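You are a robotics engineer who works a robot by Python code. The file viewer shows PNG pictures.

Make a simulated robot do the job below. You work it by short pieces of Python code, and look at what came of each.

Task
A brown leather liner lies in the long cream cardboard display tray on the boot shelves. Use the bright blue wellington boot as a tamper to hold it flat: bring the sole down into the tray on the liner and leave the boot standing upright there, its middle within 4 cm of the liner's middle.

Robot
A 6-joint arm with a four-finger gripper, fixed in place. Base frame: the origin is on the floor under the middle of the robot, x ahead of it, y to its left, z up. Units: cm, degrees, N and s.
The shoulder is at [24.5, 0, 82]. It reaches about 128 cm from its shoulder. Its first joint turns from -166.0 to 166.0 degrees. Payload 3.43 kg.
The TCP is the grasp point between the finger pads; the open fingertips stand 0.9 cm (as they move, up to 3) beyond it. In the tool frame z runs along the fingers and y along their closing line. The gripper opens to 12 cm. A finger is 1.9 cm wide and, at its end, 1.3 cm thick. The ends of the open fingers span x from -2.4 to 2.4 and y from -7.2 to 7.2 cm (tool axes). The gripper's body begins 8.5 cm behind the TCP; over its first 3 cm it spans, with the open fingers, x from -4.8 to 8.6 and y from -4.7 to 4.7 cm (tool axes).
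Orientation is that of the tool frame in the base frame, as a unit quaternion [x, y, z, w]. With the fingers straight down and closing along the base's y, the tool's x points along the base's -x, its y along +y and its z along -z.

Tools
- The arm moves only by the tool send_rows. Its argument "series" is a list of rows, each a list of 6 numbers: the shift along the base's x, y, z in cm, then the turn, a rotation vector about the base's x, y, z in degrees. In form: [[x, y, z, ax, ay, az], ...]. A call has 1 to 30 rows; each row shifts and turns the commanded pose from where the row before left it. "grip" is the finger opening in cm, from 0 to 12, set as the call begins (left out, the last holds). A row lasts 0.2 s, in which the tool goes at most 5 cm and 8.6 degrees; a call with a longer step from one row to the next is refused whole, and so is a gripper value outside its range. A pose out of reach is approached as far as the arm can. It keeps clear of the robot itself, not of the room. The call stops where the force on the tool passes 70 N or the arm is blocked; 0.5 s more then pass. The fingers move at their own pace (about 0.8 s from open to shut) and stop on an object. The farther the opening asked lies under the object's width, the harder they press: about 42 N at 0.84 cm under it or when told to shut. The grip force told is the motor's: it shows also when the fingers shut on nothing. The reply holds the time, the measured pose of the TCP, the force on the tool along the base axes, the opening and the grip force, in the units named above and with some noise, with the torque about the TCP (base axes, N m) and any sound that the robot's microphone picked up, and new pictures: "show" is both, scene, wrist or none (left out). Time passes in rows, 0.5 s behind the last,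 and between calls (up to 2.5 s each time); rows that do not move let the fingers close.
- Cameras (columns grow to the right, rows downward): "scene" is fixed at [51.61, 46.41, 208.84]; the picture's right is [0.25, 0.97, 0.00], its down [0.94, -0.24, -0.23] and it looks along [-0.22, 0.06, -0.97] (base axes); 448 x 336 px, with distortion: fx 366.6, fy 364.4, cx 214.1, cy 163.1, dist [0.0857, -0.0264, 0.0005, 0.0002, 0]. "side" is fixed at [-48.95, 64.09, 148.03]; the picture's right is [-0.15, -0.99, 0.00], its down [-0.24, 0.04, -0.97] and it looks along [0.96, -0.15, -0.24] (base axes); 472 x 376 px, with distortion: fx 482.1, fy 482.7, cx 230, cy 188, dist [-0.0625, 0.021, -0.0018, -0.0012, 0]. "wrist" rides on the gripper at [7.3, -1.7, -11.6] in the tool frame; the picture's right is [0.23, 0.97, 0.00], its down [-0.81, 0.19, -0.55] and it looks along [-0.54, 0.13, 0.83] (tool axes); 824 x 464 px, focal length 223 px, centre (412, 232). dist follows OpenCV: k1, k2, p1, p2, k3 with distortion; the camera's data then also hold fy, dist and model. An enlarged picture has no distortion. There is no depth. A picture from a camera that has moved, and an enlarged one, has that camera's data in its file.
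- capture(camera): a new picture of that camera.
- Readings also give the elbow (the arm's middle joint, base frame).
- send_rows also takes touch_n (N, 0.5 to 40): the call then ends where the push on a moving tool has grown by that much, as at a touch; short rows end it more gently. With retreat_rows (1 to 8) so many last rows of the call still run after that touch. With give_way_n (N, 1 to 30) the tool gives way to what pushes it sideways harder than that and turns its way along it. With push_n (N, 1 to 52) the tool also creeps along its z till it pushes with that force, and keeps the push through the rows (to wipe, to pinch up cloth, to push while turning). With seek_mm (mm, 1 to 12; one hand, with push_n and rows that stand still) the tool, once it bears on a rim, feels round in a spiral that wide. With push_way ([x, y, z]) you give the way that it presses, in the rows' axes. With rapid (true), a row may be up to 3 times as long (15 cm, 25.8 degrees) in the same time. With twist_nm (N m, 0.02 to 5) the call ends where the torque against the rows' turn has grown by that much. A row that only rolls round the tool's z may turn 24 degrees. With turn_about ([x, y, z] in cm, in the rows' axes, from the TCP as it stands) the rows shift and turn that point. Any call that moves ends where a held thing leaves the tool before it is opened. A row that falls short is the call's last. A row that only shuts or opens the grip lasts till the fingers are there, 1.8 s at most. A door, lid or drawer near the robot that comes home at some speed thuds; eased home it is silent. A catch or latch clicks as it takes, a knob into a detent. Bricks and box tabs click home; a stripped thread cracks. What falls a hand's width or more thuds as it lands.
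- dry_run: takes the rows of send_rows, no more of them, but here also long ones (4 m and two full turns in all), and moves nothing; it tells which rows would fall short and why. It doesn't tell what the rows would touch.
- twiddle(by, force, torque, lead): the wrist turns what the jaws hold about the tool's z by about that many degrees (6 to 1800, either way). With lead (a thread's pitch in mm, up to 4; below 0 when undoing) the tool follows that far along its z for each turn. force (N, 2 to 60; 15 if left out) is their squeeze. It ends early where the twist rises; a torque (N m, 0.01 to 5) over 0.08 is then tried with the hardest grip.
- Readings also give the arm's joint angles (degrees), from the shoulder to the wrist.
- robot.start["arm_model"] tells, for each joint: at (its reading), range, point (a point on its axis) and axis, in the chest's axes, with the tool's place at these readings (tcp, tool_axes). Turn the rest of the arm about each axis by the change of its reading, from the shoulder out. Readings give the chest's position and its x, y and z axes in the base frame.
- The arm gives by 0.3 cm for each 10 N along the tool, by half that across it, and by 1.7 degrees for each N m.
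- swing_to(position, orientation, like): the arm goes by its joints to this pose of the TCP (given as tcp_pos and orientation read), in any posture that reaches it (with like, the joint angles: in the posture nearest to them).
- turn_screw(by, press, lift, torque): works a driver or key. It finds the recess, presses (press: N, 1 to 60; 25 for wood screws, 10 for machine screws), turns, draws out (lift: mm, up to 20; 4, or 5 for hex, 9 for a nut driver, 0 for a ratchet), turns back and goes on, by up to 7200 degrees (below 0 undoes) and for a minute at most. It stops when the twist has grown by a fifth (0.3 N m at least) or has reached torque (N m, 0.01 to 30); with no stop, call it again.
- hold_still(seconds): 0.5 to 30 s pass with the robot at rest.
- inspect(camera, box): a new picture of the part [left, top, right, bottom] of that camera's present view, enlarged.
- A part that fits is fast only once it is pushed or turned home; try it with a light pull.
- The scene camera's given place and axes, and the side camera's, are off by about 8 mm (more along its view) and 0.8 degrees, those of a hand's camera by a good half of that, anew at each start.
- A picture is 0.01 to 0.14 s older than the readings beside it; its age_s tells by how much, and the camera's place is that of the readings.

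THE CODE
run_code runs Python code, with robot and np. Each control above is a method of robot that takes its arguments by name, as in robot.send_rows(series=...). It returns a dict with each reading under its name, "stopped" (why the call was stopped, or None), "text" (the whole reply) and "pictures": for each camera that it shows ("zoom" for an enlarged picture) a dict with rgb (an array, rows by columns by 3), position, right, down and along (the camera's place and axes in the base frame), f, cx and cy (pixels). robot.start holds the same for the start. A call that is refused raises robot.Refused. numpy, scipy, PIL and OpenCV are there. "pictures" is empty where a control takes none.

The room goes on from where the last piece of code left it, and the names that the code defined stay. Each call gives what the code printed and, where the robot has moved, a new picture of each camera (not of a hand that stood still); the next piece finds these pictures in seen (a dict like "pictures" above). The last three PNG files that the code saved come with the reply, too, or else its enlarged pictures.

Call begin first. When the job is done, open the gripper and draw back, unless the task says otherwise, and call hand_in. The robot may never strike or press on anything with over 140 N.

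Request:
begin()

```text
The code runs in /workdir/runs/start0.
t: 0.0
tcp_pos: [4.02, 36.24, 142.22]
orientation: [0.0, 1.0, 0.0, -0.001]
force: [0.3, -0.8, 0.2]
torque: [-0.01, 0.0, -0.05]
gripper_width: 11.95
grip_force: 0.1
joint angles: [-122.3, 6.6, 0.0, 37.6, -0.6, 90.3, 122.3]
elbow: [21.39, 4.93, 131.2]
chest position: [25.61, -0.05, 81.74]
chest axes: [[0.9999, 0.0, -0.0132], [0.0, 1.0, 0.0], [0.0132, 0.0, 0.9999]]
at 0 s; pictures: scene, wrist, side
```

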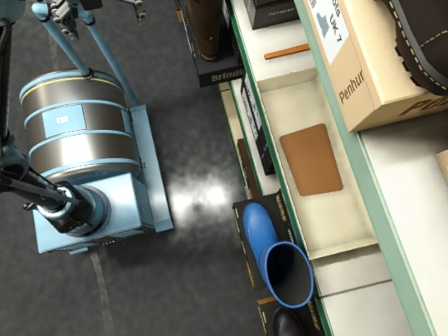

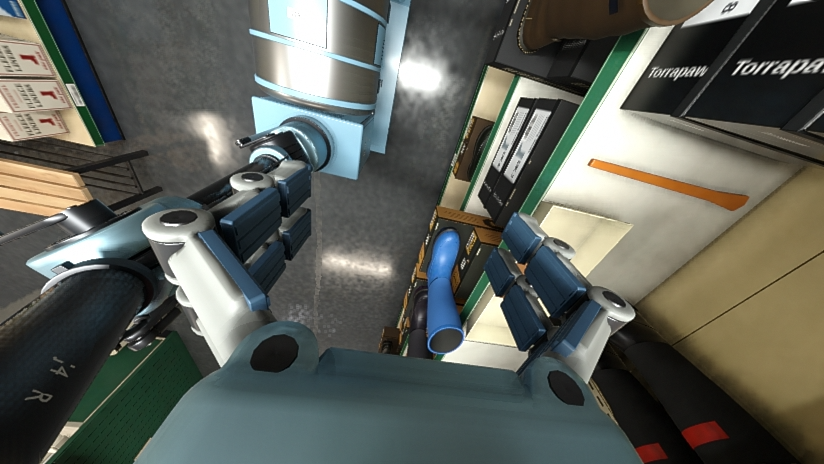

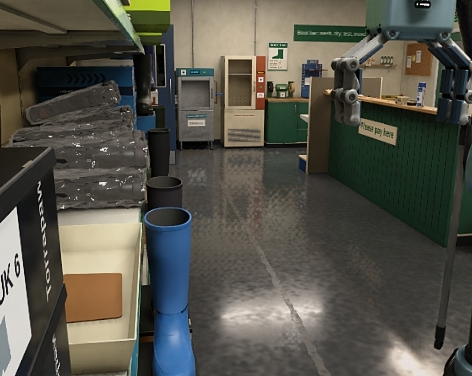

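```python
print(robot.start.keys())
print(robot.start['arm_model'])
for k,p in robot.start['pictures'].items():
    print(k,{a:b for a,b in p.items() if a!='rgb'})
r1=robot.inspect(camera='scene',box=[210,60,410,330])
r2=robot.inspect(camera='side',box=[0,150,230,376])
print(r1['text'])
```

```text
dict_keys(['stopped', 'text', 't', 'tcp_pos', 'orientation', 'force', 'torque', 'gripper_width', 'grip_force', 'joint angles', 'elbow', 'chest position', 'chest axes', 'pictures', 'arm_model'])
{'at': [-122.28, 6.63, 0.0, 37.55, -0.62, 90.3, 122.28], 'range': [[-164.0, 164.0], [-52.0, 84.0], [0.0, 0.0], [28.0, 167.0], [-164.0, 164.0], [-115.0, 115.0], [-172.0, 172.0]], 'point': [[-0.87, 0.0, -15.66], [-1.08, 0.0, 0.34], [-2.2, 1.45, 15.17], [-4.8, 4.86, 49.78], [-19.64, 27.62, 84.62], [-24.98, 36.08, 84.55], [-24.82, 36.09, 78.05]], 'axis': [[0.0132, 0.0, -0.9999], [0.0, 0.0, 0.0], [0.0, 0.0, 0.0], [0.0, 0.0, 0.0], [-0.534, 0.8455, -0.007], [-0.8452, -0.534, -0.022], [0.0252, 0.0014, -0.9997]], 'slides': [False, False, False, False, False, False, False], 'tcp': [-24.37, 36.11, 60.25], 'tool_axes': [[-0.9997, 0.0, -0.0252], [0.0, 1.0, 0.0014], [0.0252, 0.0014, -0.9997]]}
scene {'position': array([ 51.61,  46.41, 208.84]), 'right': array([0.2507, 0.9681, 0.    ]), 'down': array([ 0.9419, -0.244 , -0.2307]), 'along': array([-0.2234,  0.0579, -0.973 ]), 'f': 366.6, 'cx': 214.1, 'cy': 163.1, 'fy': 364.4, 'dist': array([ 0.0857, -0.0264,  0.0005,  0.0002,  0.    ]), 'model': 'radial', 'age_s': 0.08}
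wrist {'position': array([ -3.42,  34.55, 153.92]), 'right': array([-0.2321,  0.9727,  0.0019]), 'down': array([0.8116, 0.1926, 0.5514]), 'along': array([ 0.536 ,  0.1295, -0.8342]), 'f': 223.4, 'cx': 412.0, 'cy': 232.0, 'age_s': 0.03}
side {'position': array([-48.95,  64.09, 148.03]), 'right': array([-0.1547, -0.988 ,  0.    ]), 'down': array([-0.2406,  0.0377, -0.9699]), 'along': array([ 0.9582, -0.1501, -0.2436]), 'f': 482.1, 'cx': 230.0, 'cy': 188.0, 'fy': 482.7, 'dist': array([-0.0625,  0.021 , -0.0018, -0.0012,  0.    ]), 'model': 'radial', 'age_s': 0.108}
1.24 times; it has an f, cx and cy of its own
at 0 s; pictures: 002_zoom.png, 003_zoom.png
```

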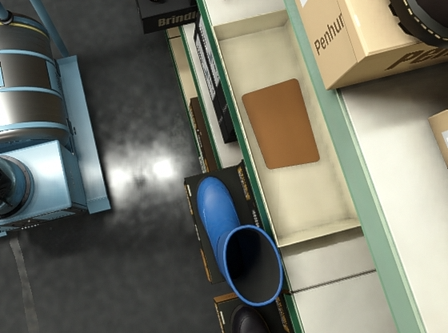

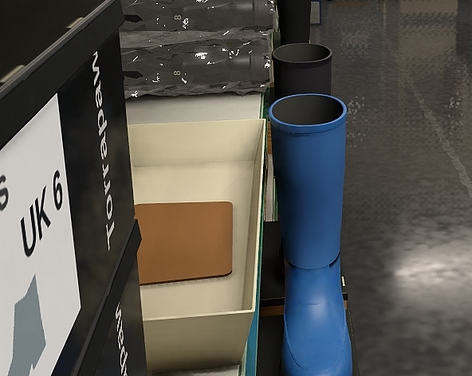

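```python
import cv2
from PIL import Image
from scipy.spatial.transform import Rotation as R
def ray(p,u,v):
    fy=p.get('fy',p['f'])
    if 'dist' in p and p.get('dist') is not None and np.any(p['dist']):
        K=np.array([[p['f'],0,p['cx']],[0,fy,p['cy']],[0,0,1.]])
        x,y=cv2.undistortPoints(np.array([[[u,v]]],float),K,np.array(p['dist'],float))[0,0]
    else:
        x=(u-p['cx'])/p['f'];y=(v-p['cy'])/fy
    d=np.array(p['along'])+x*np.array(p['right'])+y*np.array(p['down'])
    return np.array(p['position'],float),d/np.linalg.norm(d)
def proj(p,X):
    d=np.array(X,float)-p['position']
    z=d@p['along'];x=d@p['right']/z;y=d@p['down']/z
    if 'dist' in p and p.get('dist') is not None:
        k1,k2,p1,p2,k3=p['dist'];r2=x*x+y*y
        f=1+k1*r2+k2*r2**2+k3*r2**3
        x,y=x*f+2*p1*x*y+p2*(r2+2*x*x),y*f+p1*(r2+2*y*y)+2*p2*x*y
    return np.array([p['cx']+p['f']*x,p['cy']+p.get('fy',p['f'])*y])
def tri(*obs):
    A=np.zeros((3,3));b=np.zeros(3);rs=[]
    for p,u,v in obs:
        o,d=ray(p,u,v);M=np.eye(3)-np.outer(d,d);A+=M;b+=M@o;rs.append((o,M))
    X=np.linalg.solve(A,b)
    return X.round(1),[round(float(np.linalg.norm(M@(X-o))),2) for o,M in rs]
def onz(p,u,v,z):
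    o,d=ray(p,u,v);return (o+d*(z-o[2])/d[2]).round(1)
def save(p,name,s=2,box=None):
    im=Image.fromarray(p['rgb'])
    if box: im=im.crop(box)
    im=im.resize((int(im.width*s),int(im.height*s)),Image.LANCZOS);im.save(name)
def zoom(cam,box):
    return robot.inspect(camera=cam,box=box)['pictures']['zoom']
S0=robot.start['pictures']
z1=zoom('scene',[225,190,345,320]);z2=zoom('scene',[255,70,395,270]);z3=zoom('side',[0,0,236,188])
save(z1,'a.png');save(z2,'b.png');save(z3,'c.png')
```

```text
at 0 s; pictures: a.png, b.png, c.png
```

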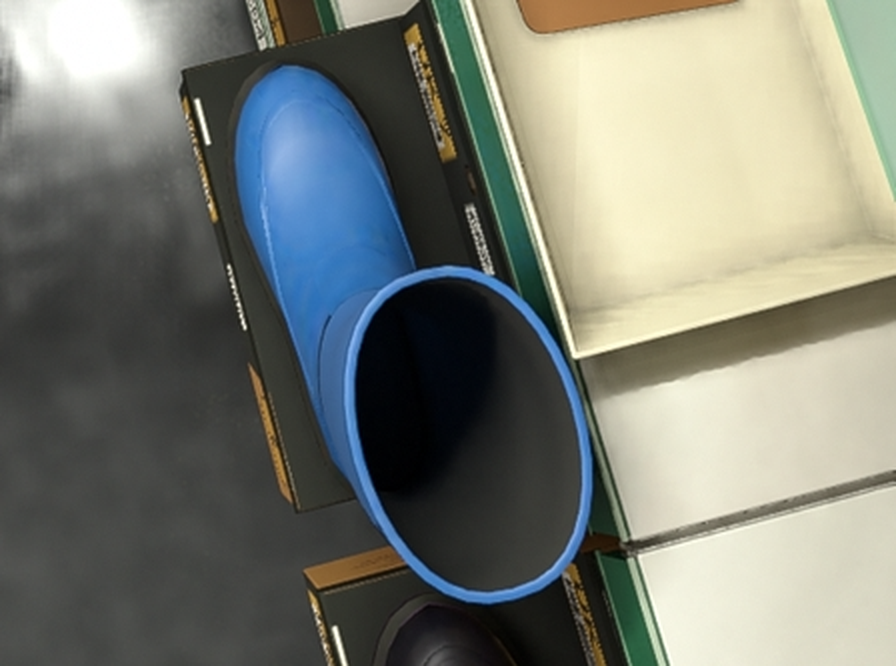

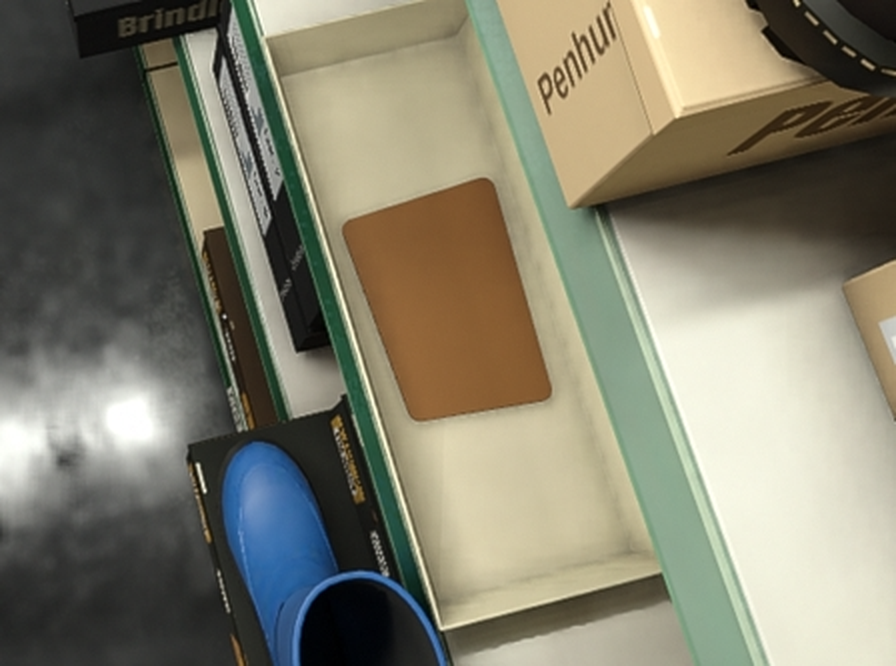

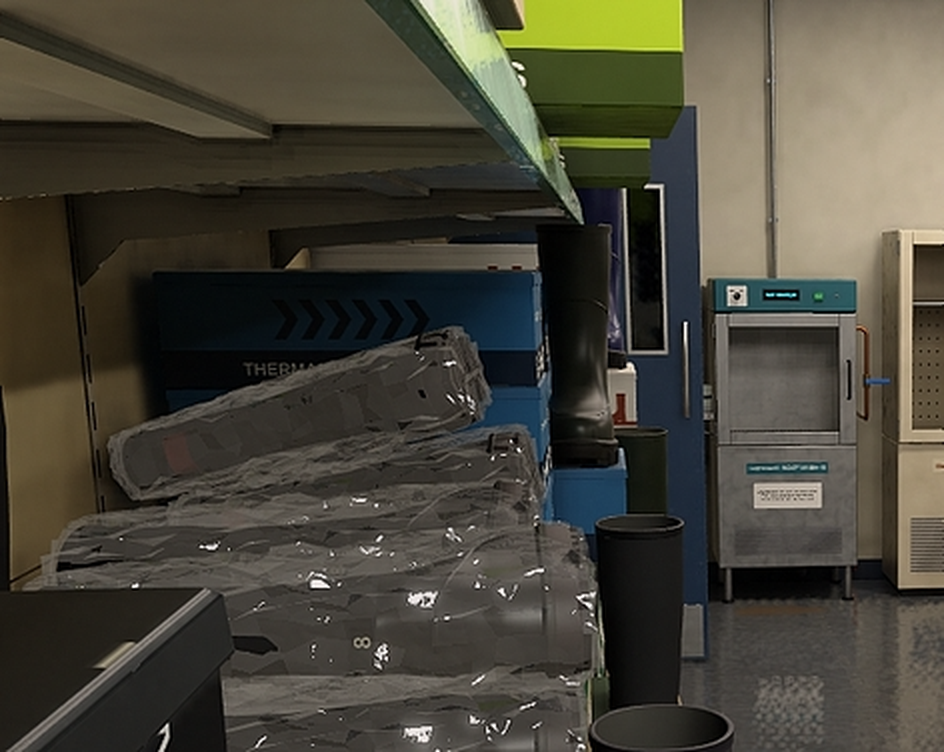

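```python
z4=zoom('side',[40,190,220,376]);save(z4,'a.png',2.4)
print(z4['rgb'].shape)
sc,sd,wr=S0['scene'],S0['side'],S0['wrist']
print('rim',tri((z1,470/2,434/2),(sd,168,217),(wr,446,341)))
print('tray far right corner',tri((z2,441/2,629/2),(sd,142,223)))
print('liner far right',tri((z2,414/2,424/2),(sd,122,273)))
print('liner near right',tri((z2,340/2,222/2),(sd,122,317)))
print('tray near right corner',tri((z2,263/2,38/2),(sd,136,340)))
z5=zoom('wrist',[400,180,660,380]);save(z5,'b.png',1.6)
```

```text
(376, 472, 3)
rim (array([ 61.9,  62.1, 113.1]), [0.88, 0.43, 0.58])
tray far right corner (array([ 59.7,  68.4, 113. ]), [0.61, 0.61])
liner far right (array([ 43.8,  72.5, 107.7]), [0.71, 0.71])
liner near right (array([ 25.5,  71.5, 107.7]), [0.8, 0.8])
tray near right corner (array([  9.5,  68.5, 112.9]), [0.87, 0.87])
at 0 s; pictures: a.png, b.png
```

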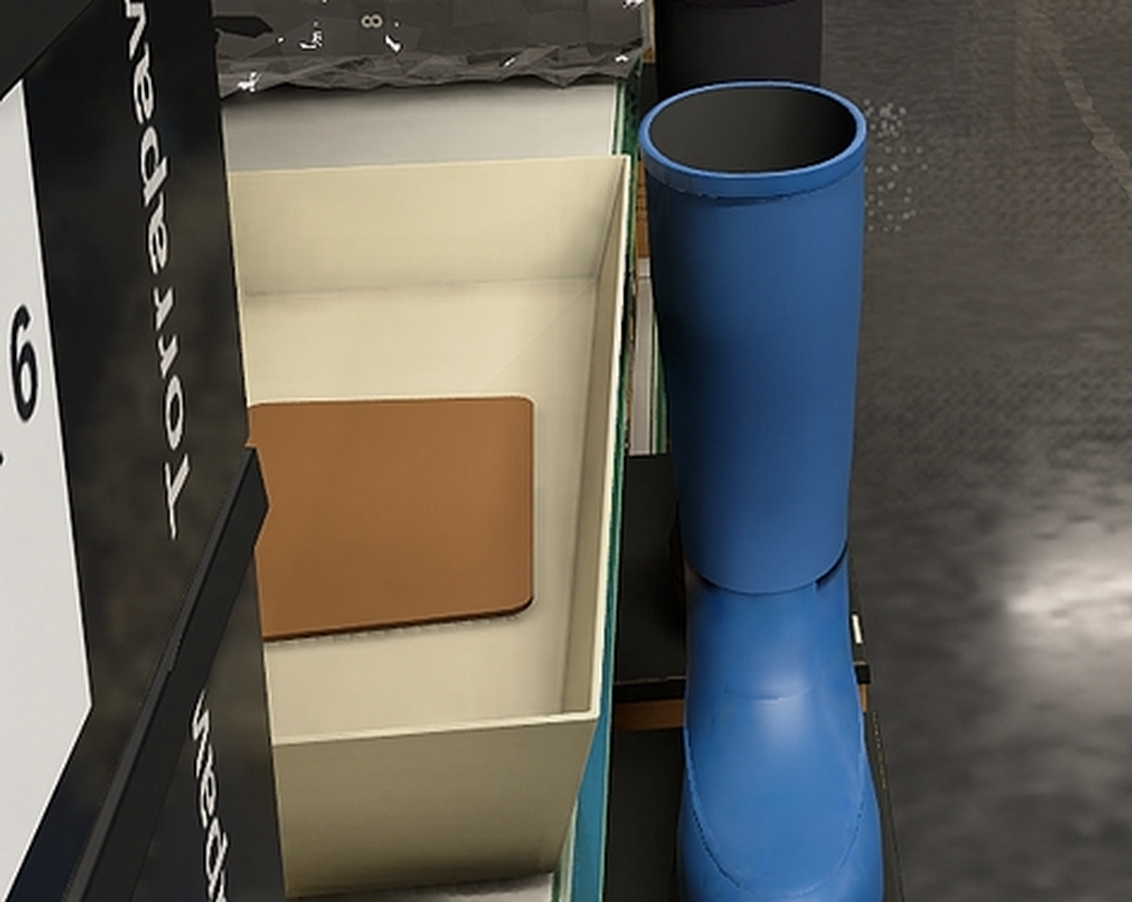

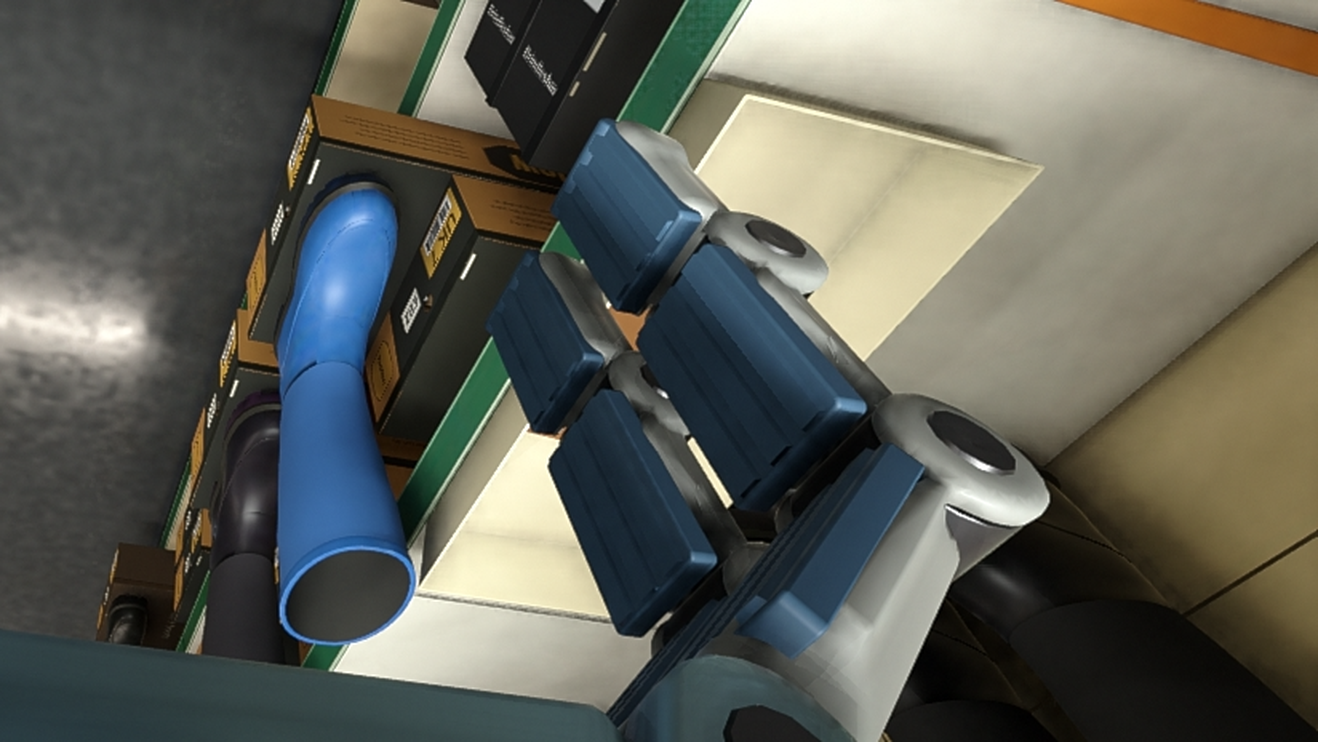

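```python
def yz_line(p,pts):
    # plane through camera for x-parallel line: give slope dz/dy
    out=[]
    for u,v in pts:
        o,d=ray(p,u,v);out.append((o[1:],d[1:]/np.linalg.norm(d[1:])))
    return out
def isect(a,b):
    t=np.linalg.solve(np.array([a[1],-b[1]]).T,b[0]-a[0]);return (a[0]+t[0]*a[1]).round(1)
A=yz_line(sc,[]) 
scb=yz_line(z2,[(467/2,0),(690/2,666/2)]);sct=yz_line(z2,[(497/2,0),(760/2,666/2)])
sdb=yz_line(z3,[(365/2,0),(540/2,175/2)]);sdt=yz_line(z3,[(480/2,0),(545/2,125/2)])
for a in scb:
    for b in sdb: print('bot',isect(a,b))
for a in sct:
    for b in sdt: print('top',isect(a,b))
print('liner',[onz(z2,u/2,v/2,107.5) for u,v in [(340,222),(492,176),(555,400),(414,424)]])
print('tray',[onz(z2,u/2,v/2,113) for u,v in [(263,38),(441,629),(662,576)]])
print('tray far left',tri((z5,1043/1.6,166/1.6),(z5,1043/1.6,166/1.6)) if 0 else onz(z5,1043/1.6,166/1.6,113),onz(z5,747/1.6,96/1.6,113),onz(z5,417/1.6,592/1.6,113))
print('rim',[onz(z1,u/2,v/2,113.1) for u,v in [(430,266),(505,602),(347,430),(592,440)]])
print('toe',tri((z1,280/2,65/2),(z5,365/1.6,180/1.6)))
print('box corner',tri((z1,181/2,70/2),(z5,320/1.6,140/1.6)),tri((z1,296/2,512/2),(z5,250/1.6,340/1.6)))
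z6=zoom('side',[60,0,180,96]);save(z6,'a.png',2)
```

```text
bot [ 69.7 154.3]
bot [ 69.3 155.3]
bot [ 69.3 153.9]
bot [ 68.9 154.8]
top [ 69.  158.9]
top [ 68.9 159.2]
top [ 69.5 159.8]
top [ 69.3 160.2]
liner [array([ 25.4,  72.4, 107.5]), array([ 24.7,  86.5, 107.5]), array([ 44.9,  85.3, 107.5]), array([ 43.8,  73.3, 107.5])]
tray [array([  9.5,  69.4, 113. ]), array([ 59.7,  69. , 113. ]), array([ 60.2,  86.7, 113. ])]
tray far left [ 10.   86.9 113. ] [ 10.   67.6 113. ] [ 59.3  67.1 113. ]
rim [array([ 53.8,  63.4, 113.1]), array([ 69.6,  62.3, 113.1]), array([ 60.2,  57.3, 113.1]), array([ 63.6,  68.6, 113.1])]
toe (array([39.4, 62.2, 78.7]), [1.32, 1.32])
box corner (array([37.5, 56.3, 75.6]), [0.77, 0.77]) (array([67.9, 56.2, 75.6]), [0.61, 0.61])
at 0 s; pictures: a.png
```

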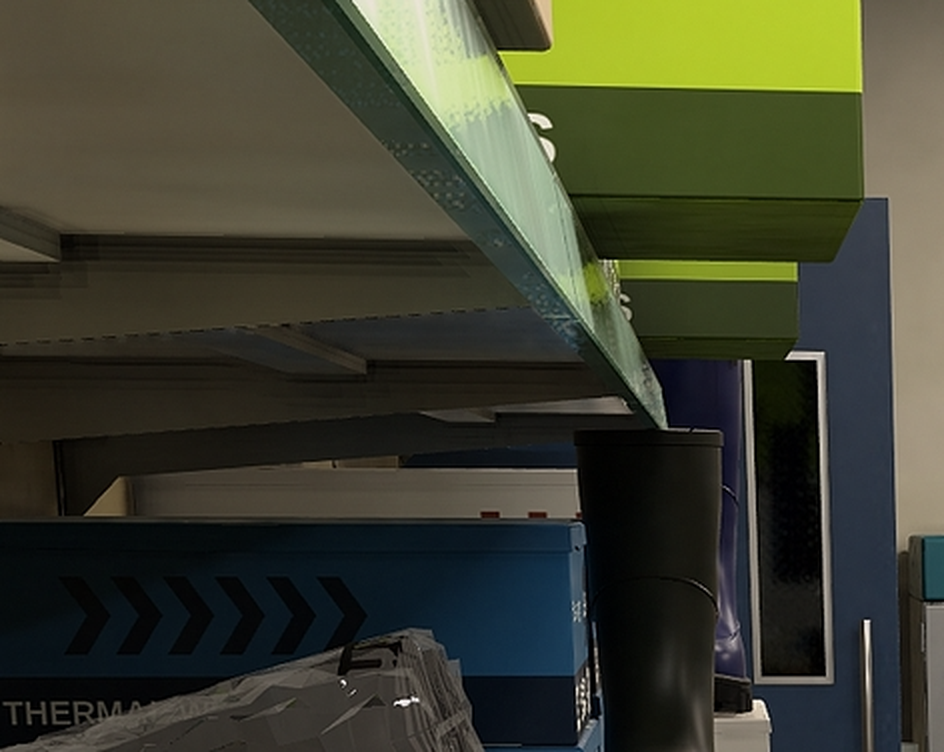

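```python
last=robot.start
def state():
    global last
    last=robot.hold_still(seconds=0.5);return last
def ori(head=90,pitch=0,roll=0):
    # tool z heading (deg), pitched down by pitch, tool x up
    h=np.radians(head);p=np.radians(pitch)
    z=np.array([np.cos(h)*np.cos(p),np.sin(h)*np.cos(p),-np.sin(p)])
    x=np.array([np.cos(h)*np.sin(p),np.sin(h)*np.sin(p),np.cos(p)])
    y=np.cross(z,x)
    return R.from_matrix(np.array([x,y,z]).T)*R.from_rotvec([0,0,np.radians(roll)])
cmd_p=np.array(last['tcp_pos'],float);cmd_R=R.from_quat(last['orientation'])
def rows_to(p,Rt,p0=None,R0=None,step=3.0,ang=5.0,ease=True):
    p0=cmd_p if p0 is None else np.array(p0,float);R0=cmd_R if R0 is None else R0
    d=np.array(p,float)-p0;rv=np.degrees((Rt*R0.inv()).as_rotvec())
    n=max(1,int(np.ceil(max(np.linalg.norm(d)/step,np.linalg.norm(rv)/ang))))
    w=np.ones(n)
    if ease and n>=2: w=np.r_[0.3,0.7,np.ones(max(n-2,0)),0.7,0.3]
    w=w/w.sum()
    return [list(map(float,np.r_[d*k,rv*k])) for k in w]
def brief(r):
    print('stop',r['stopped'],'tcp',r['tcp_pos'],'q',r['orientation'],'F',r['force'],'T',r['torque'],'w',r['gripper_width'],r['grip_force'],'J',r['joint angles'],'elbow',r['elbow'], 'sound',r.get('sound'))
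def go(p,Rt=None,step=3.0,ang=5.0,ease=True,**kw):
    global cmd_p,cmd_R,last
    Rt=cmd_R if Rt is None else Rt
    rows=rows_to(p,Rt,step=step,ang=ang,ease=ease)
    for i in range(0,len(rows),30):
        last=robot.send_rows(series=rows[i:i+30],**kw)
        if last['stopped']:
            cmd_p=np.array(last['tcp_pos'],float);cmd_R=R.from_quat(last['orientation']);brief(last);return last
    cmd_p=np.array(p,float);cmd_R=Rt;brief(last);return last
def dry(*poses):
    p0,R0=cmd_p,cmd_R;rows=[]
    for p,Rt in poses:
        rows.append(list(map(float,np.r_[np.array(p)-p0,np.degrees((Rt*R0.inv()).as_rotvec())])));p0,R0=np.array(p,float),Rt
    print(robot.dry_run(series=rows)['text'])
dry(([45,48,138],ori(90,0)))
dry(([45,48,138],ori(90,0)),([62,42,115],ori(90,0)),([62,42,95],ori(90,0)),([62,62,95],ori(90,0)),([62,58,134],ori(90,0)),([41,58,134],ori(90,0)),([41,79,134],ori(90,0)),([41,79,126],ori(90,0)))
```

```text
every row is in reach
every row is in reach
at 0 s; pictures: scene, wrist, side
```

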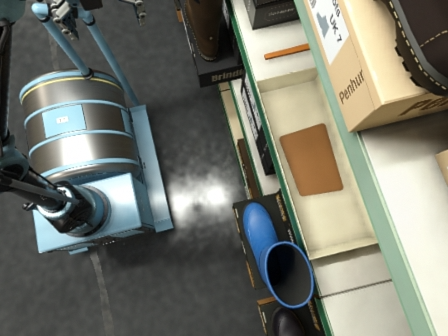

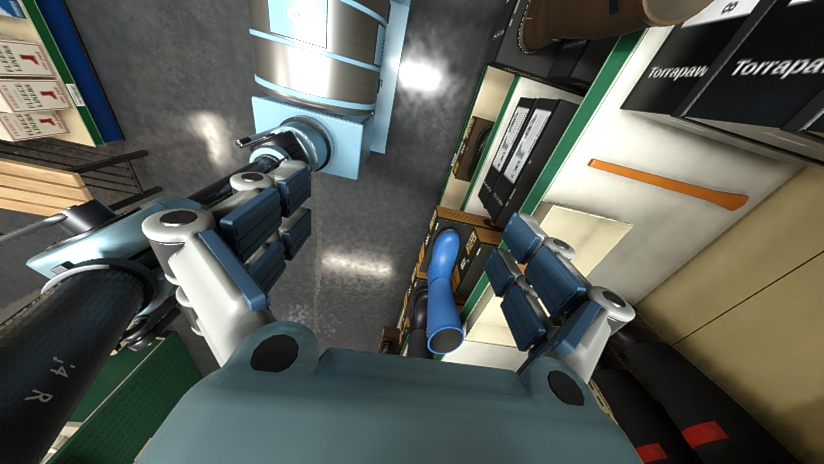

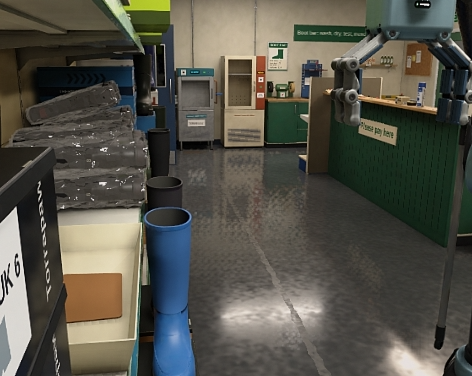

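```python
Rt=ori(90,0);Rm=R.from_rotvec((Rt*cmd_R.inv()).as_rotvec()*0.5)*cmd_R
go([38,44,140],Rm)
```

```text
stop None tcp [37.64, 43.77, 140.12] q [0.288, 0.866, 0.29, -0.287] F [-0.2, 0.0, 0.5] T [0.03, 0.0, -0.01] w 11.95 0.1 J [-55.2, -13.8, 0.0, 53.3, 43.9, 68.6, 83.0] elbow [17.9, -9.94, 130.65] sound None
at 4 s; pictures: scene, wrist, side
```

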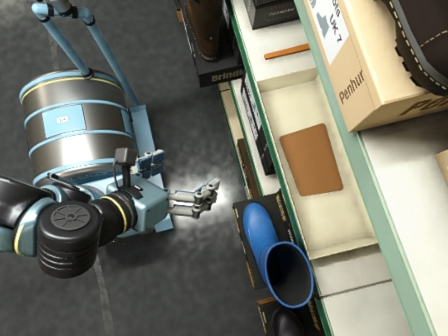

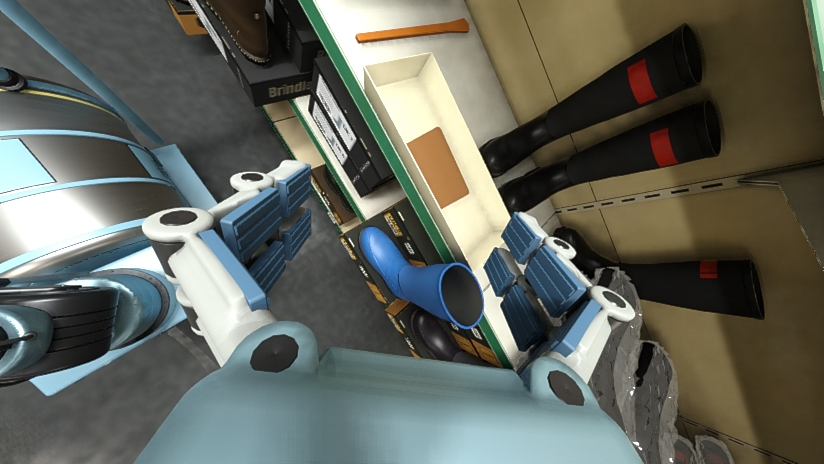

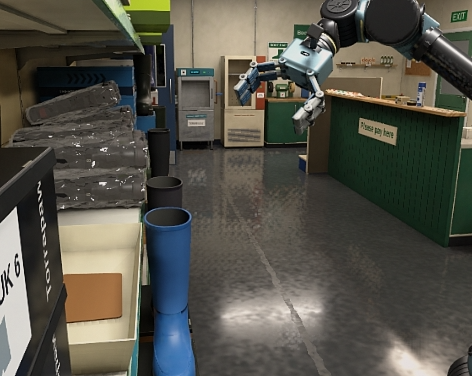

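```python
W1=seen['wrist']
go([45,50,138],ori(90,0))
```

```text
stop None tcp [44.62, 49.92, 137.98] q [0.502, 0.5, 0.498, -0.501] F [-1.2, -0.8, -0.4] T [0.03, -0.01, 0.01] w 11.95 0.0 J [-54.5, -25.2, 0.0, 74.7, 89.6, 35.4, 89.9] elbow [12.32, -17.36, 127.17] sound None
at 7 s; pictures: scene, wrist, side
```

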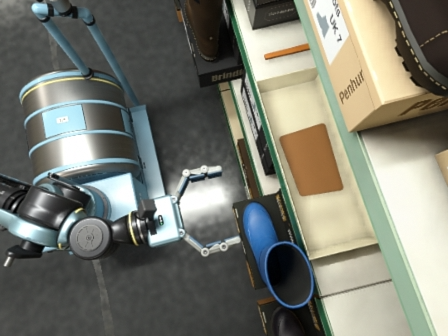

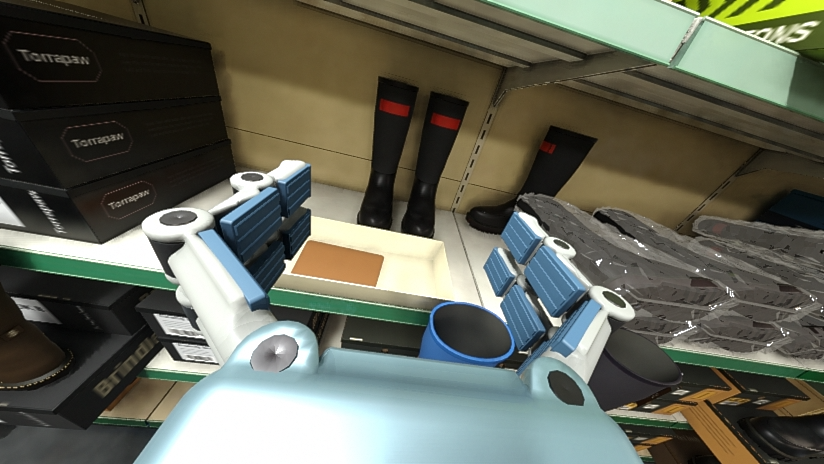

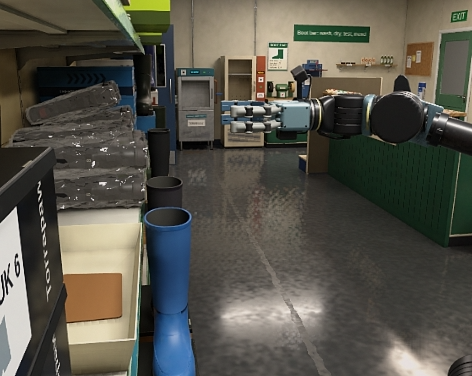

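```python
W2=seen['wrist']
Z2a=zoom('wrist',[260,180,530,370]);save(Z2a,'a.png',1.5)
go([42,54,148],ori(90,0));W3=robot.capture(camera='wrist')['pictures']['wrist'];save(W3,'b.png',1.6)
go([52,48,122],ori(90,0));W4=robot.capture(camera='wrist')['pictures']['wrist'];save(W4,'c.png',1.6)
```

```text
stop None tcp [41.65, 53.83, 148.03] q [0.503, 0.5, 0.498, -0.499] F [0.1, -0.2, 0.4] T [0.01, 0.02, 0.02] w 11.95 0.0 J [-62.9, -19.2, 0.0, 63.6, 89.2, 26.9, 90.2] elbow [16.69, -14.66, 129.24] sound None
stop None tcp [51.48, 47.77, 121.83] q [0.501, 0.5, 0.499, -0.5] F [0.7, -0.1, 0.2] T [0.0, 0.0, -0.01] w 11.95 0.0 J [-42.7, -22.8, 0.0, 96.8, 89.8, 47.3, 89.7] elbow [9.99, -12.78, 127.8] sound None
at 12 s; pictures: scene, wrist, side, a.png, b.png, c.png
```

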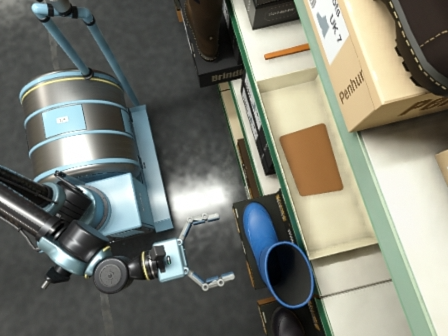

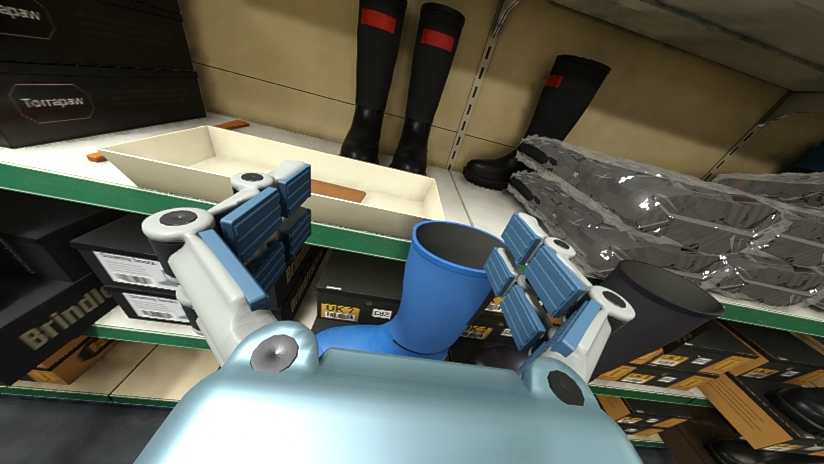

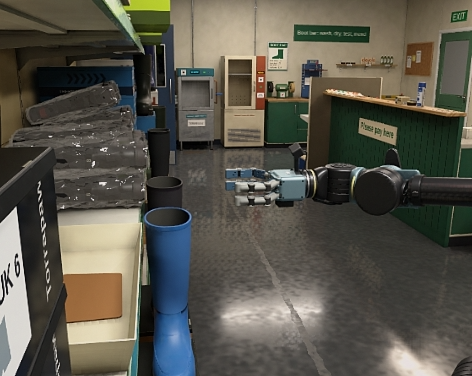

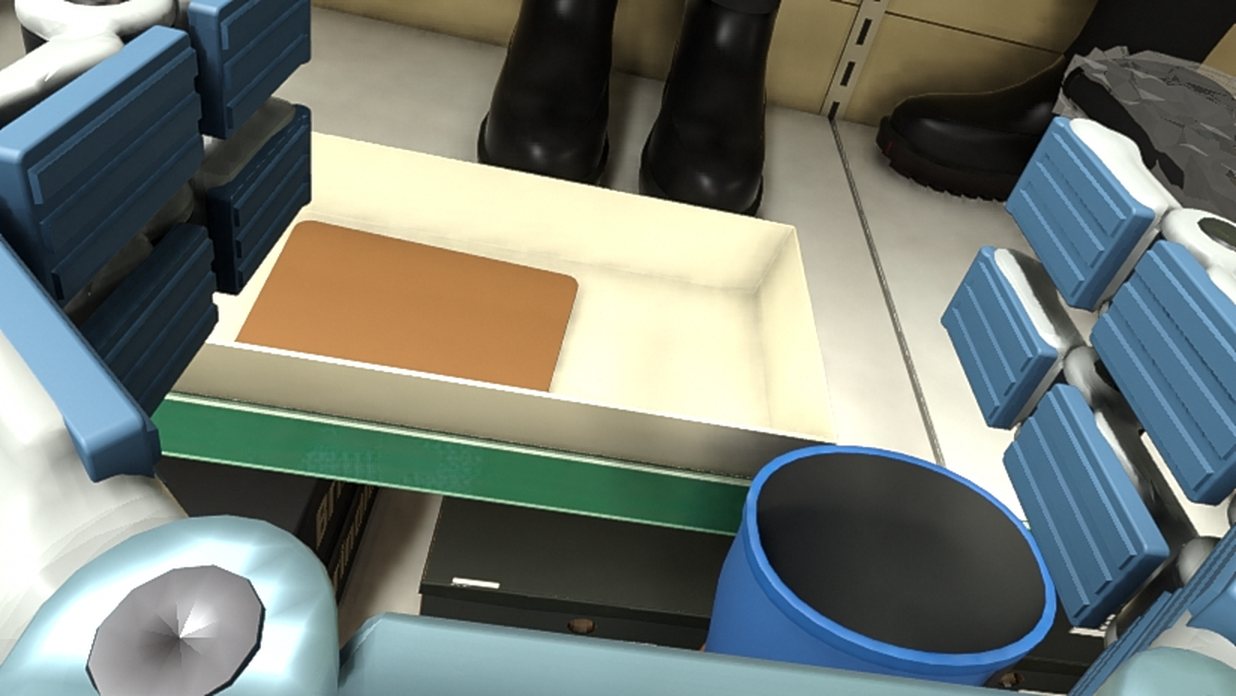

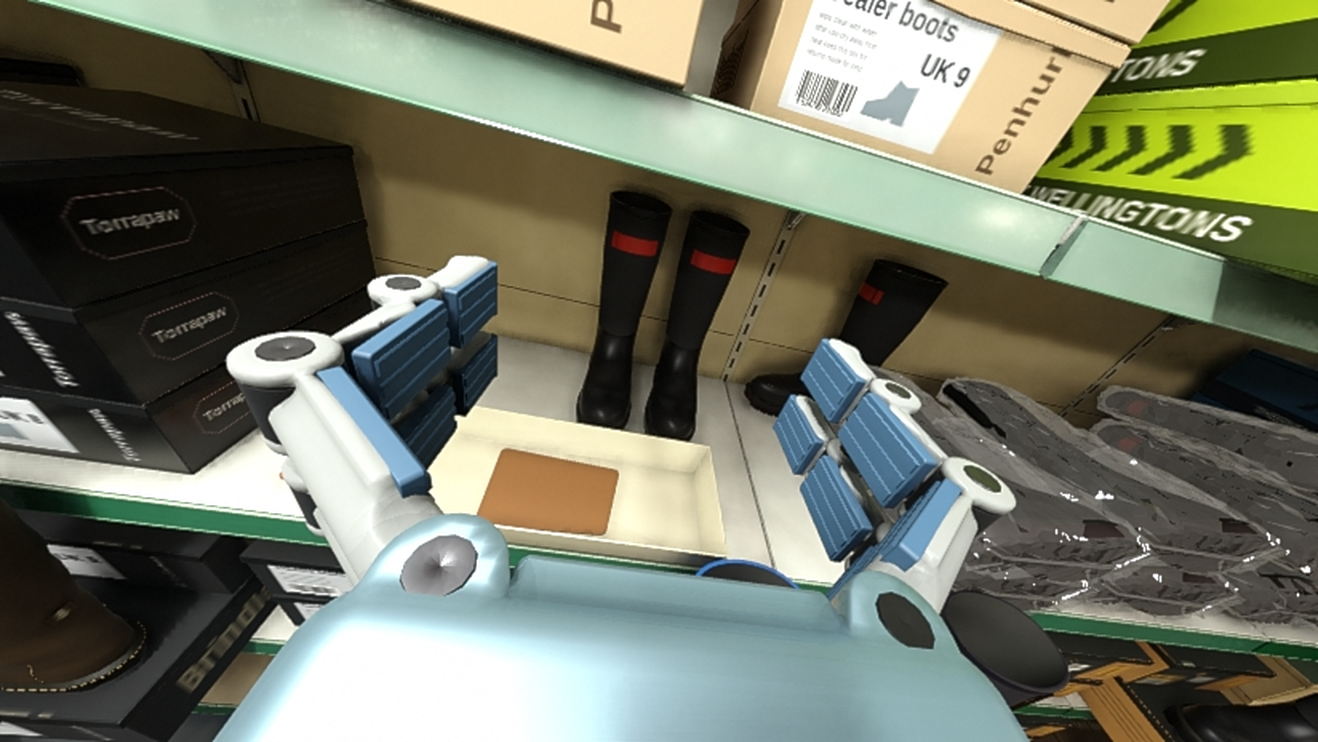

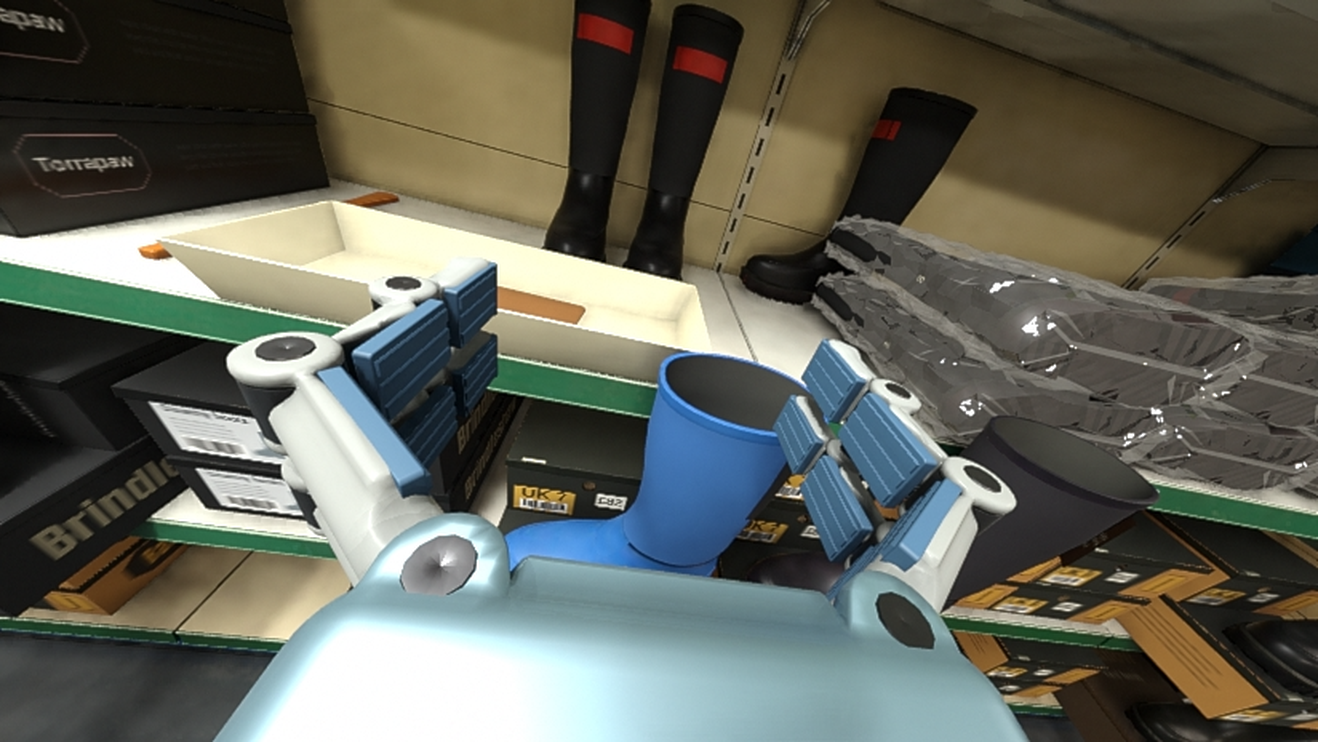

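```python
dry(([60,46,96],ori(90,0)))
go([60,46,96],ori(90,0));W5=robot.capture(camera='wrist')['pictures']['wrist']
Z5=zoom('wrist',[270,70,570,370]);save(Z5,'a.png',2)
```

```text
every row is in reach
stop None tcp [59.64, 45.85, 96.01] q [0.503, 0.5, 0.498, -0.5] F [0.1, -0.4, 0.2] T [-0.01, -0.03, 0.04] w 11.95 0.1 J [-32.5, 3.4, 0.0, 142.0, 89.7, 57.4, 89.7] elbow [27.24, 1.49, 131.48] sound None
at 15 s; pictures: scene, wrist, side, a.png
```

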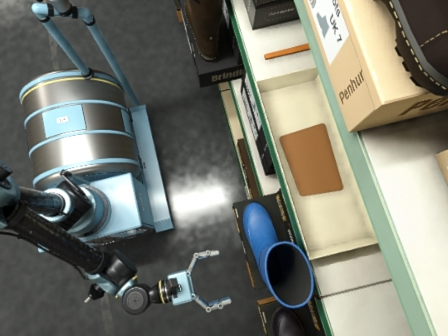

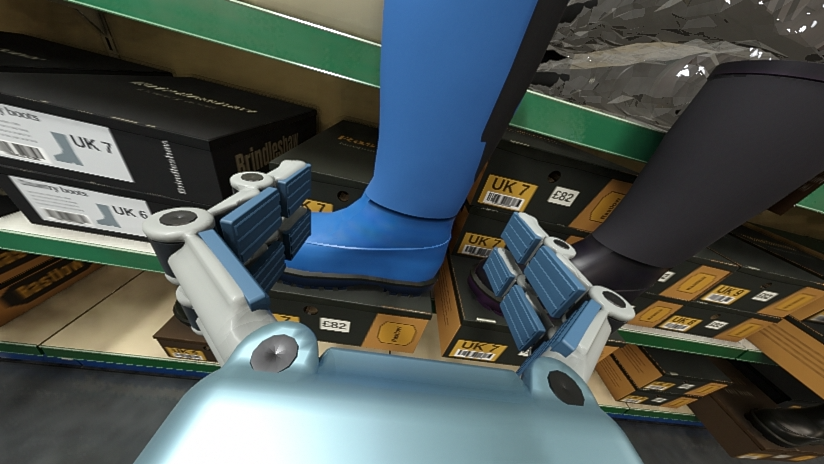

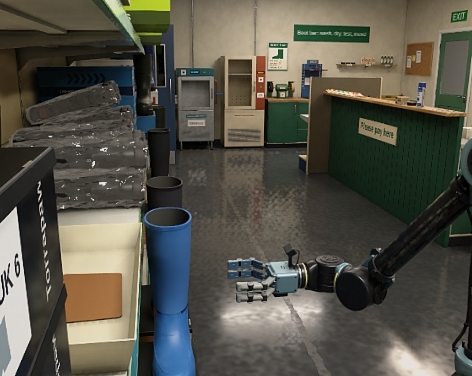

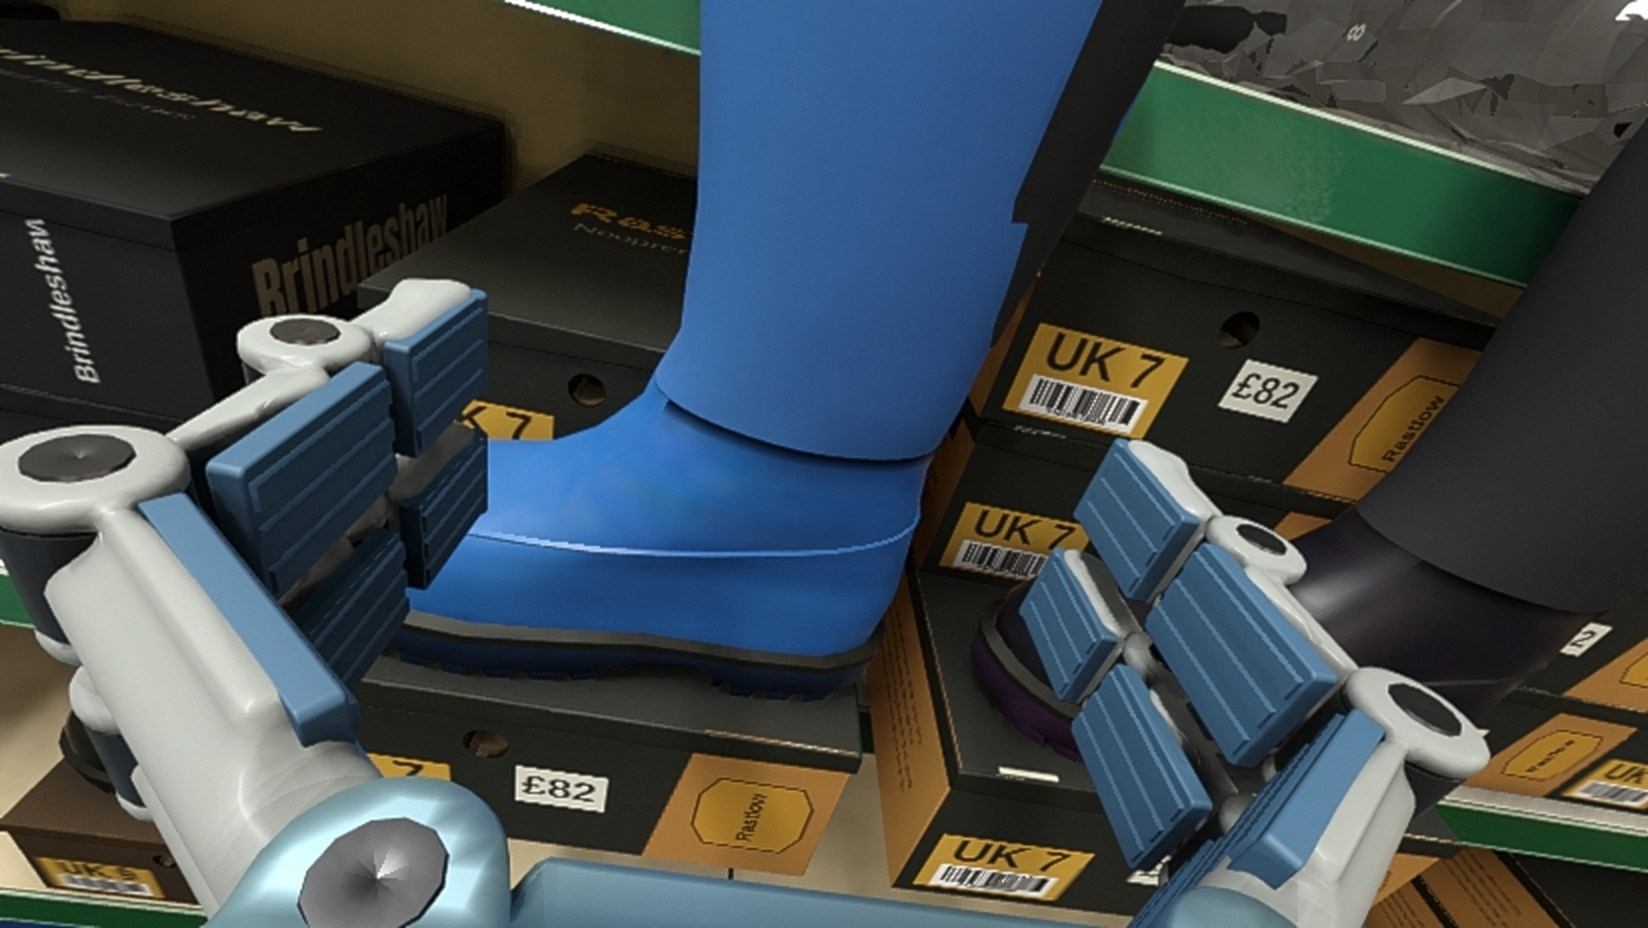

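```python
from PIL import ImageDraw
def projN(p,X):
    d=X-np.array(p['position']);z=d@np.array(p['along']);x=d@np.array(p['right'])/z;y=d@np.array(p['down'])/z
    if p.get('dist') is not None:
        k1,k2,p1,p2,k3=p['dist'];r2=x*x+y*y
        f=1+k1*r2+k2*r2**2+k3*r2**3
        x,y=x*f+2*p1*x*y+p2*(r2+2*x*x),y*f+p1*(r2+2*y*y)+2*p2*x*y
    return p['cx']+p['f']*x,p['cy']+p.get('fy',p['f'])*y
def ortho(p,axis,val,ar,br,s=25,name=None,grid=2):
    a=np.arange(ar[0],ar[1],1/s);b=np.arange(br[1],br[0],-1/s);A,B=np.meshgrid(a,b);C=np.full_like(A,val)
    X=np.stack({'y':(A,C,B),'z':(A,B,C),'x':(C,A,B)}[axis],-1)
    u,v=projN(p,X)
    im=cv2.remap(np.ascontiguousarray(p['rgb']),u.astype('f4'),v.astype('f4'),cv2.INTER_CUBIC)
    I=Image.fromarray(im);D=ImageDraw.Draw(I,'RGBA')
    for g in np.arange(np.ceil(ar[0]/grid)*grid,ar[1],grid):
        D.line([((g-ar[0])*s,0),((g-ar[0])*s,I.height)],fill=(255,255,0,70));D.text(((g-ar[0])*s+2,2),'%g'%g,fill=(255,0,0))
    for g in np.arange(np.ceil(br[0]/grid)*grid,br[1],grid):
        D.line([(0,(br[1]-g)*s),(I.width,(br[1]-g)*s)],fill=(255,255,0,70));D.text((2,(br[1]-g)*s+2),'%g'%g,fill=(255,0,0))
    if name:I.save(name)
    return I
ortho(W5,'y',62,(36,76),(72,116),22,'a.png')
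z7=zoom('side',[110,195,230,376])
ortho(z7,'x',61.5,(50,74),(72,116),22,'b.png')
```

```text
at 15 s; pictures: a.png, b.png
```

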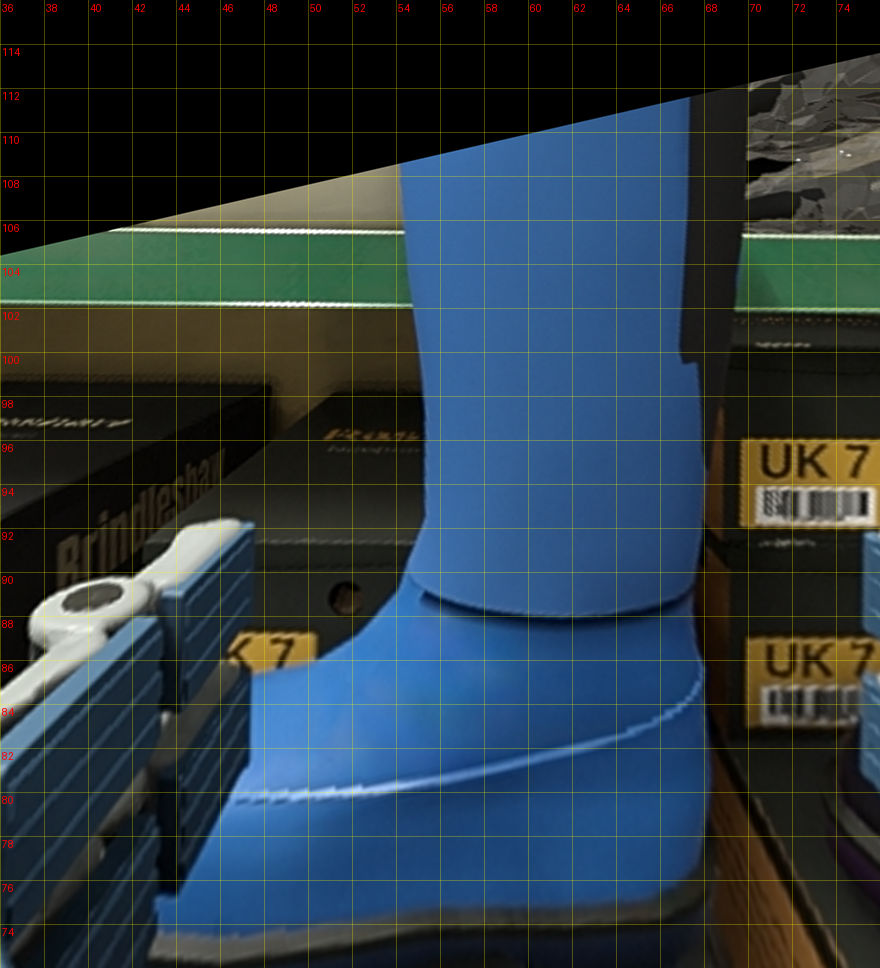

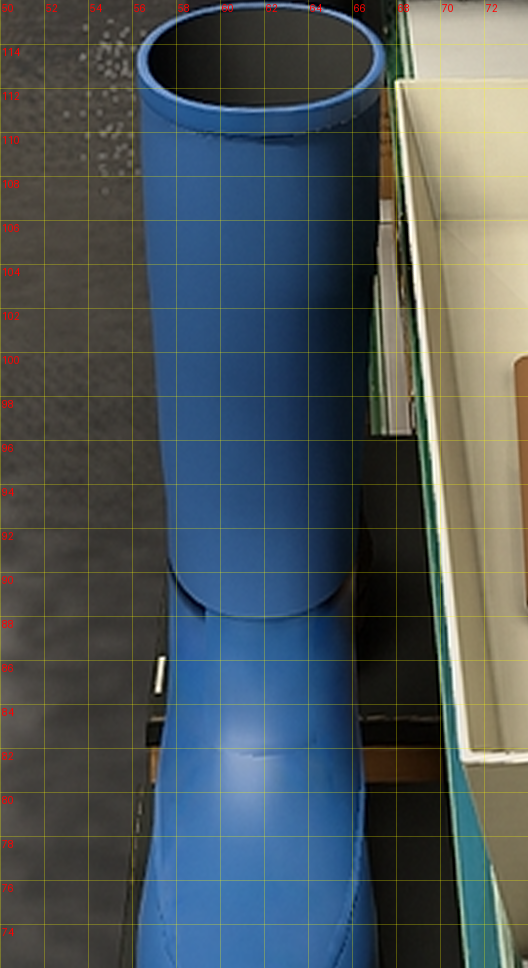

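```python
def lin(obs):
    A=np.zeros((2,2));b=np.zeros(2);L=[]
    for p,u,v in obs:
        (o,d),=yz_line(p,[(u,v)]);M=np.eye(2)-np.outer(d,d);A+=M;b+=M@o;L.append((o,M))
    X=np.linalg.solve(A,b);return X.round(2),[round(float(np.linalg.norm(M@(X-o))),2) for o,M in L]
print('upper lip bottom',lin([(W3,455/1.6,115/1.6),(W3,700/1.6,179/1.6),(W3,1040/1.6,274/1.6),(W2,670,66),(W2,500,9),(z2,467/2,0),(z2,345,333)]))
print('tray front rim',lin([(Z2a,300/1.5,355/1.5),(Z2a,700/1.5,417/1.5),(W4,160/1.6,240/1.6),(W4,600/1.6,331/1.6),(W3,600/1.6,539/1.6),(z2,263/2,38/2),(z2,441/2,629/2)]))
print('tray back rim',lin([(Z2a,400/1.5,148/1.5),(Z2a,795/1.5,226/1.5),(W4,331/1.6,201/1.6),(W4,696/1.6,285/1.6),(W3,710/1.6,446/1.6),(z5,1043/1.6,166/1.6)]))
print('strip top',lin([(Z2a,300/1.5,411/1.5),(W4,100/1.6,277/1.6),(W4,600/1.6,374/1.6),(Z5,1300/2,113/2),(W5,300,20)]))
print('strip bot',lin([(Z2a,300/1.5,475/1.5),(W4,100/1.6,318/1.6),(W4,600/1.6,409/1.6),(Z5,1300/2,219/2),(Z5,600/2,27/2)]))
zg=zoom('scene',[100,230,250,330])
ortho(zg,'z',96,(42,78),(8,52),22,'a.png')
zs=zoom('side',[215,225,400,325]);ortho(zs,'x',59.6,(5,52),(82,112),22,'b.png')
```

```text
upper lip bottom (array([ 69.76, 153.29]), [0.1, 0.04, 0.33, 0.21, 0.21, 0.32, 0.17])
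tray front rim (array([ 69.23, 111.05]), [0.42, 0.4, 0.5, 0.3, 0.72, 0.61, 0.27])
tray back rim (array([ 87.12, 112.5 ]), [0.03, 0.2, 0.11, 0.1, 0.08, 0.25])
strip top (array([ 69.49, 105.92]), [0.2, 0.32, 0.04, 0.36, 0.26])
strip bot (array([ 68.39, 101.79]), [0.25, 0.36, 0.03, 0.12, 0.01])
at 15 s; pictures: a.png, b.png
```

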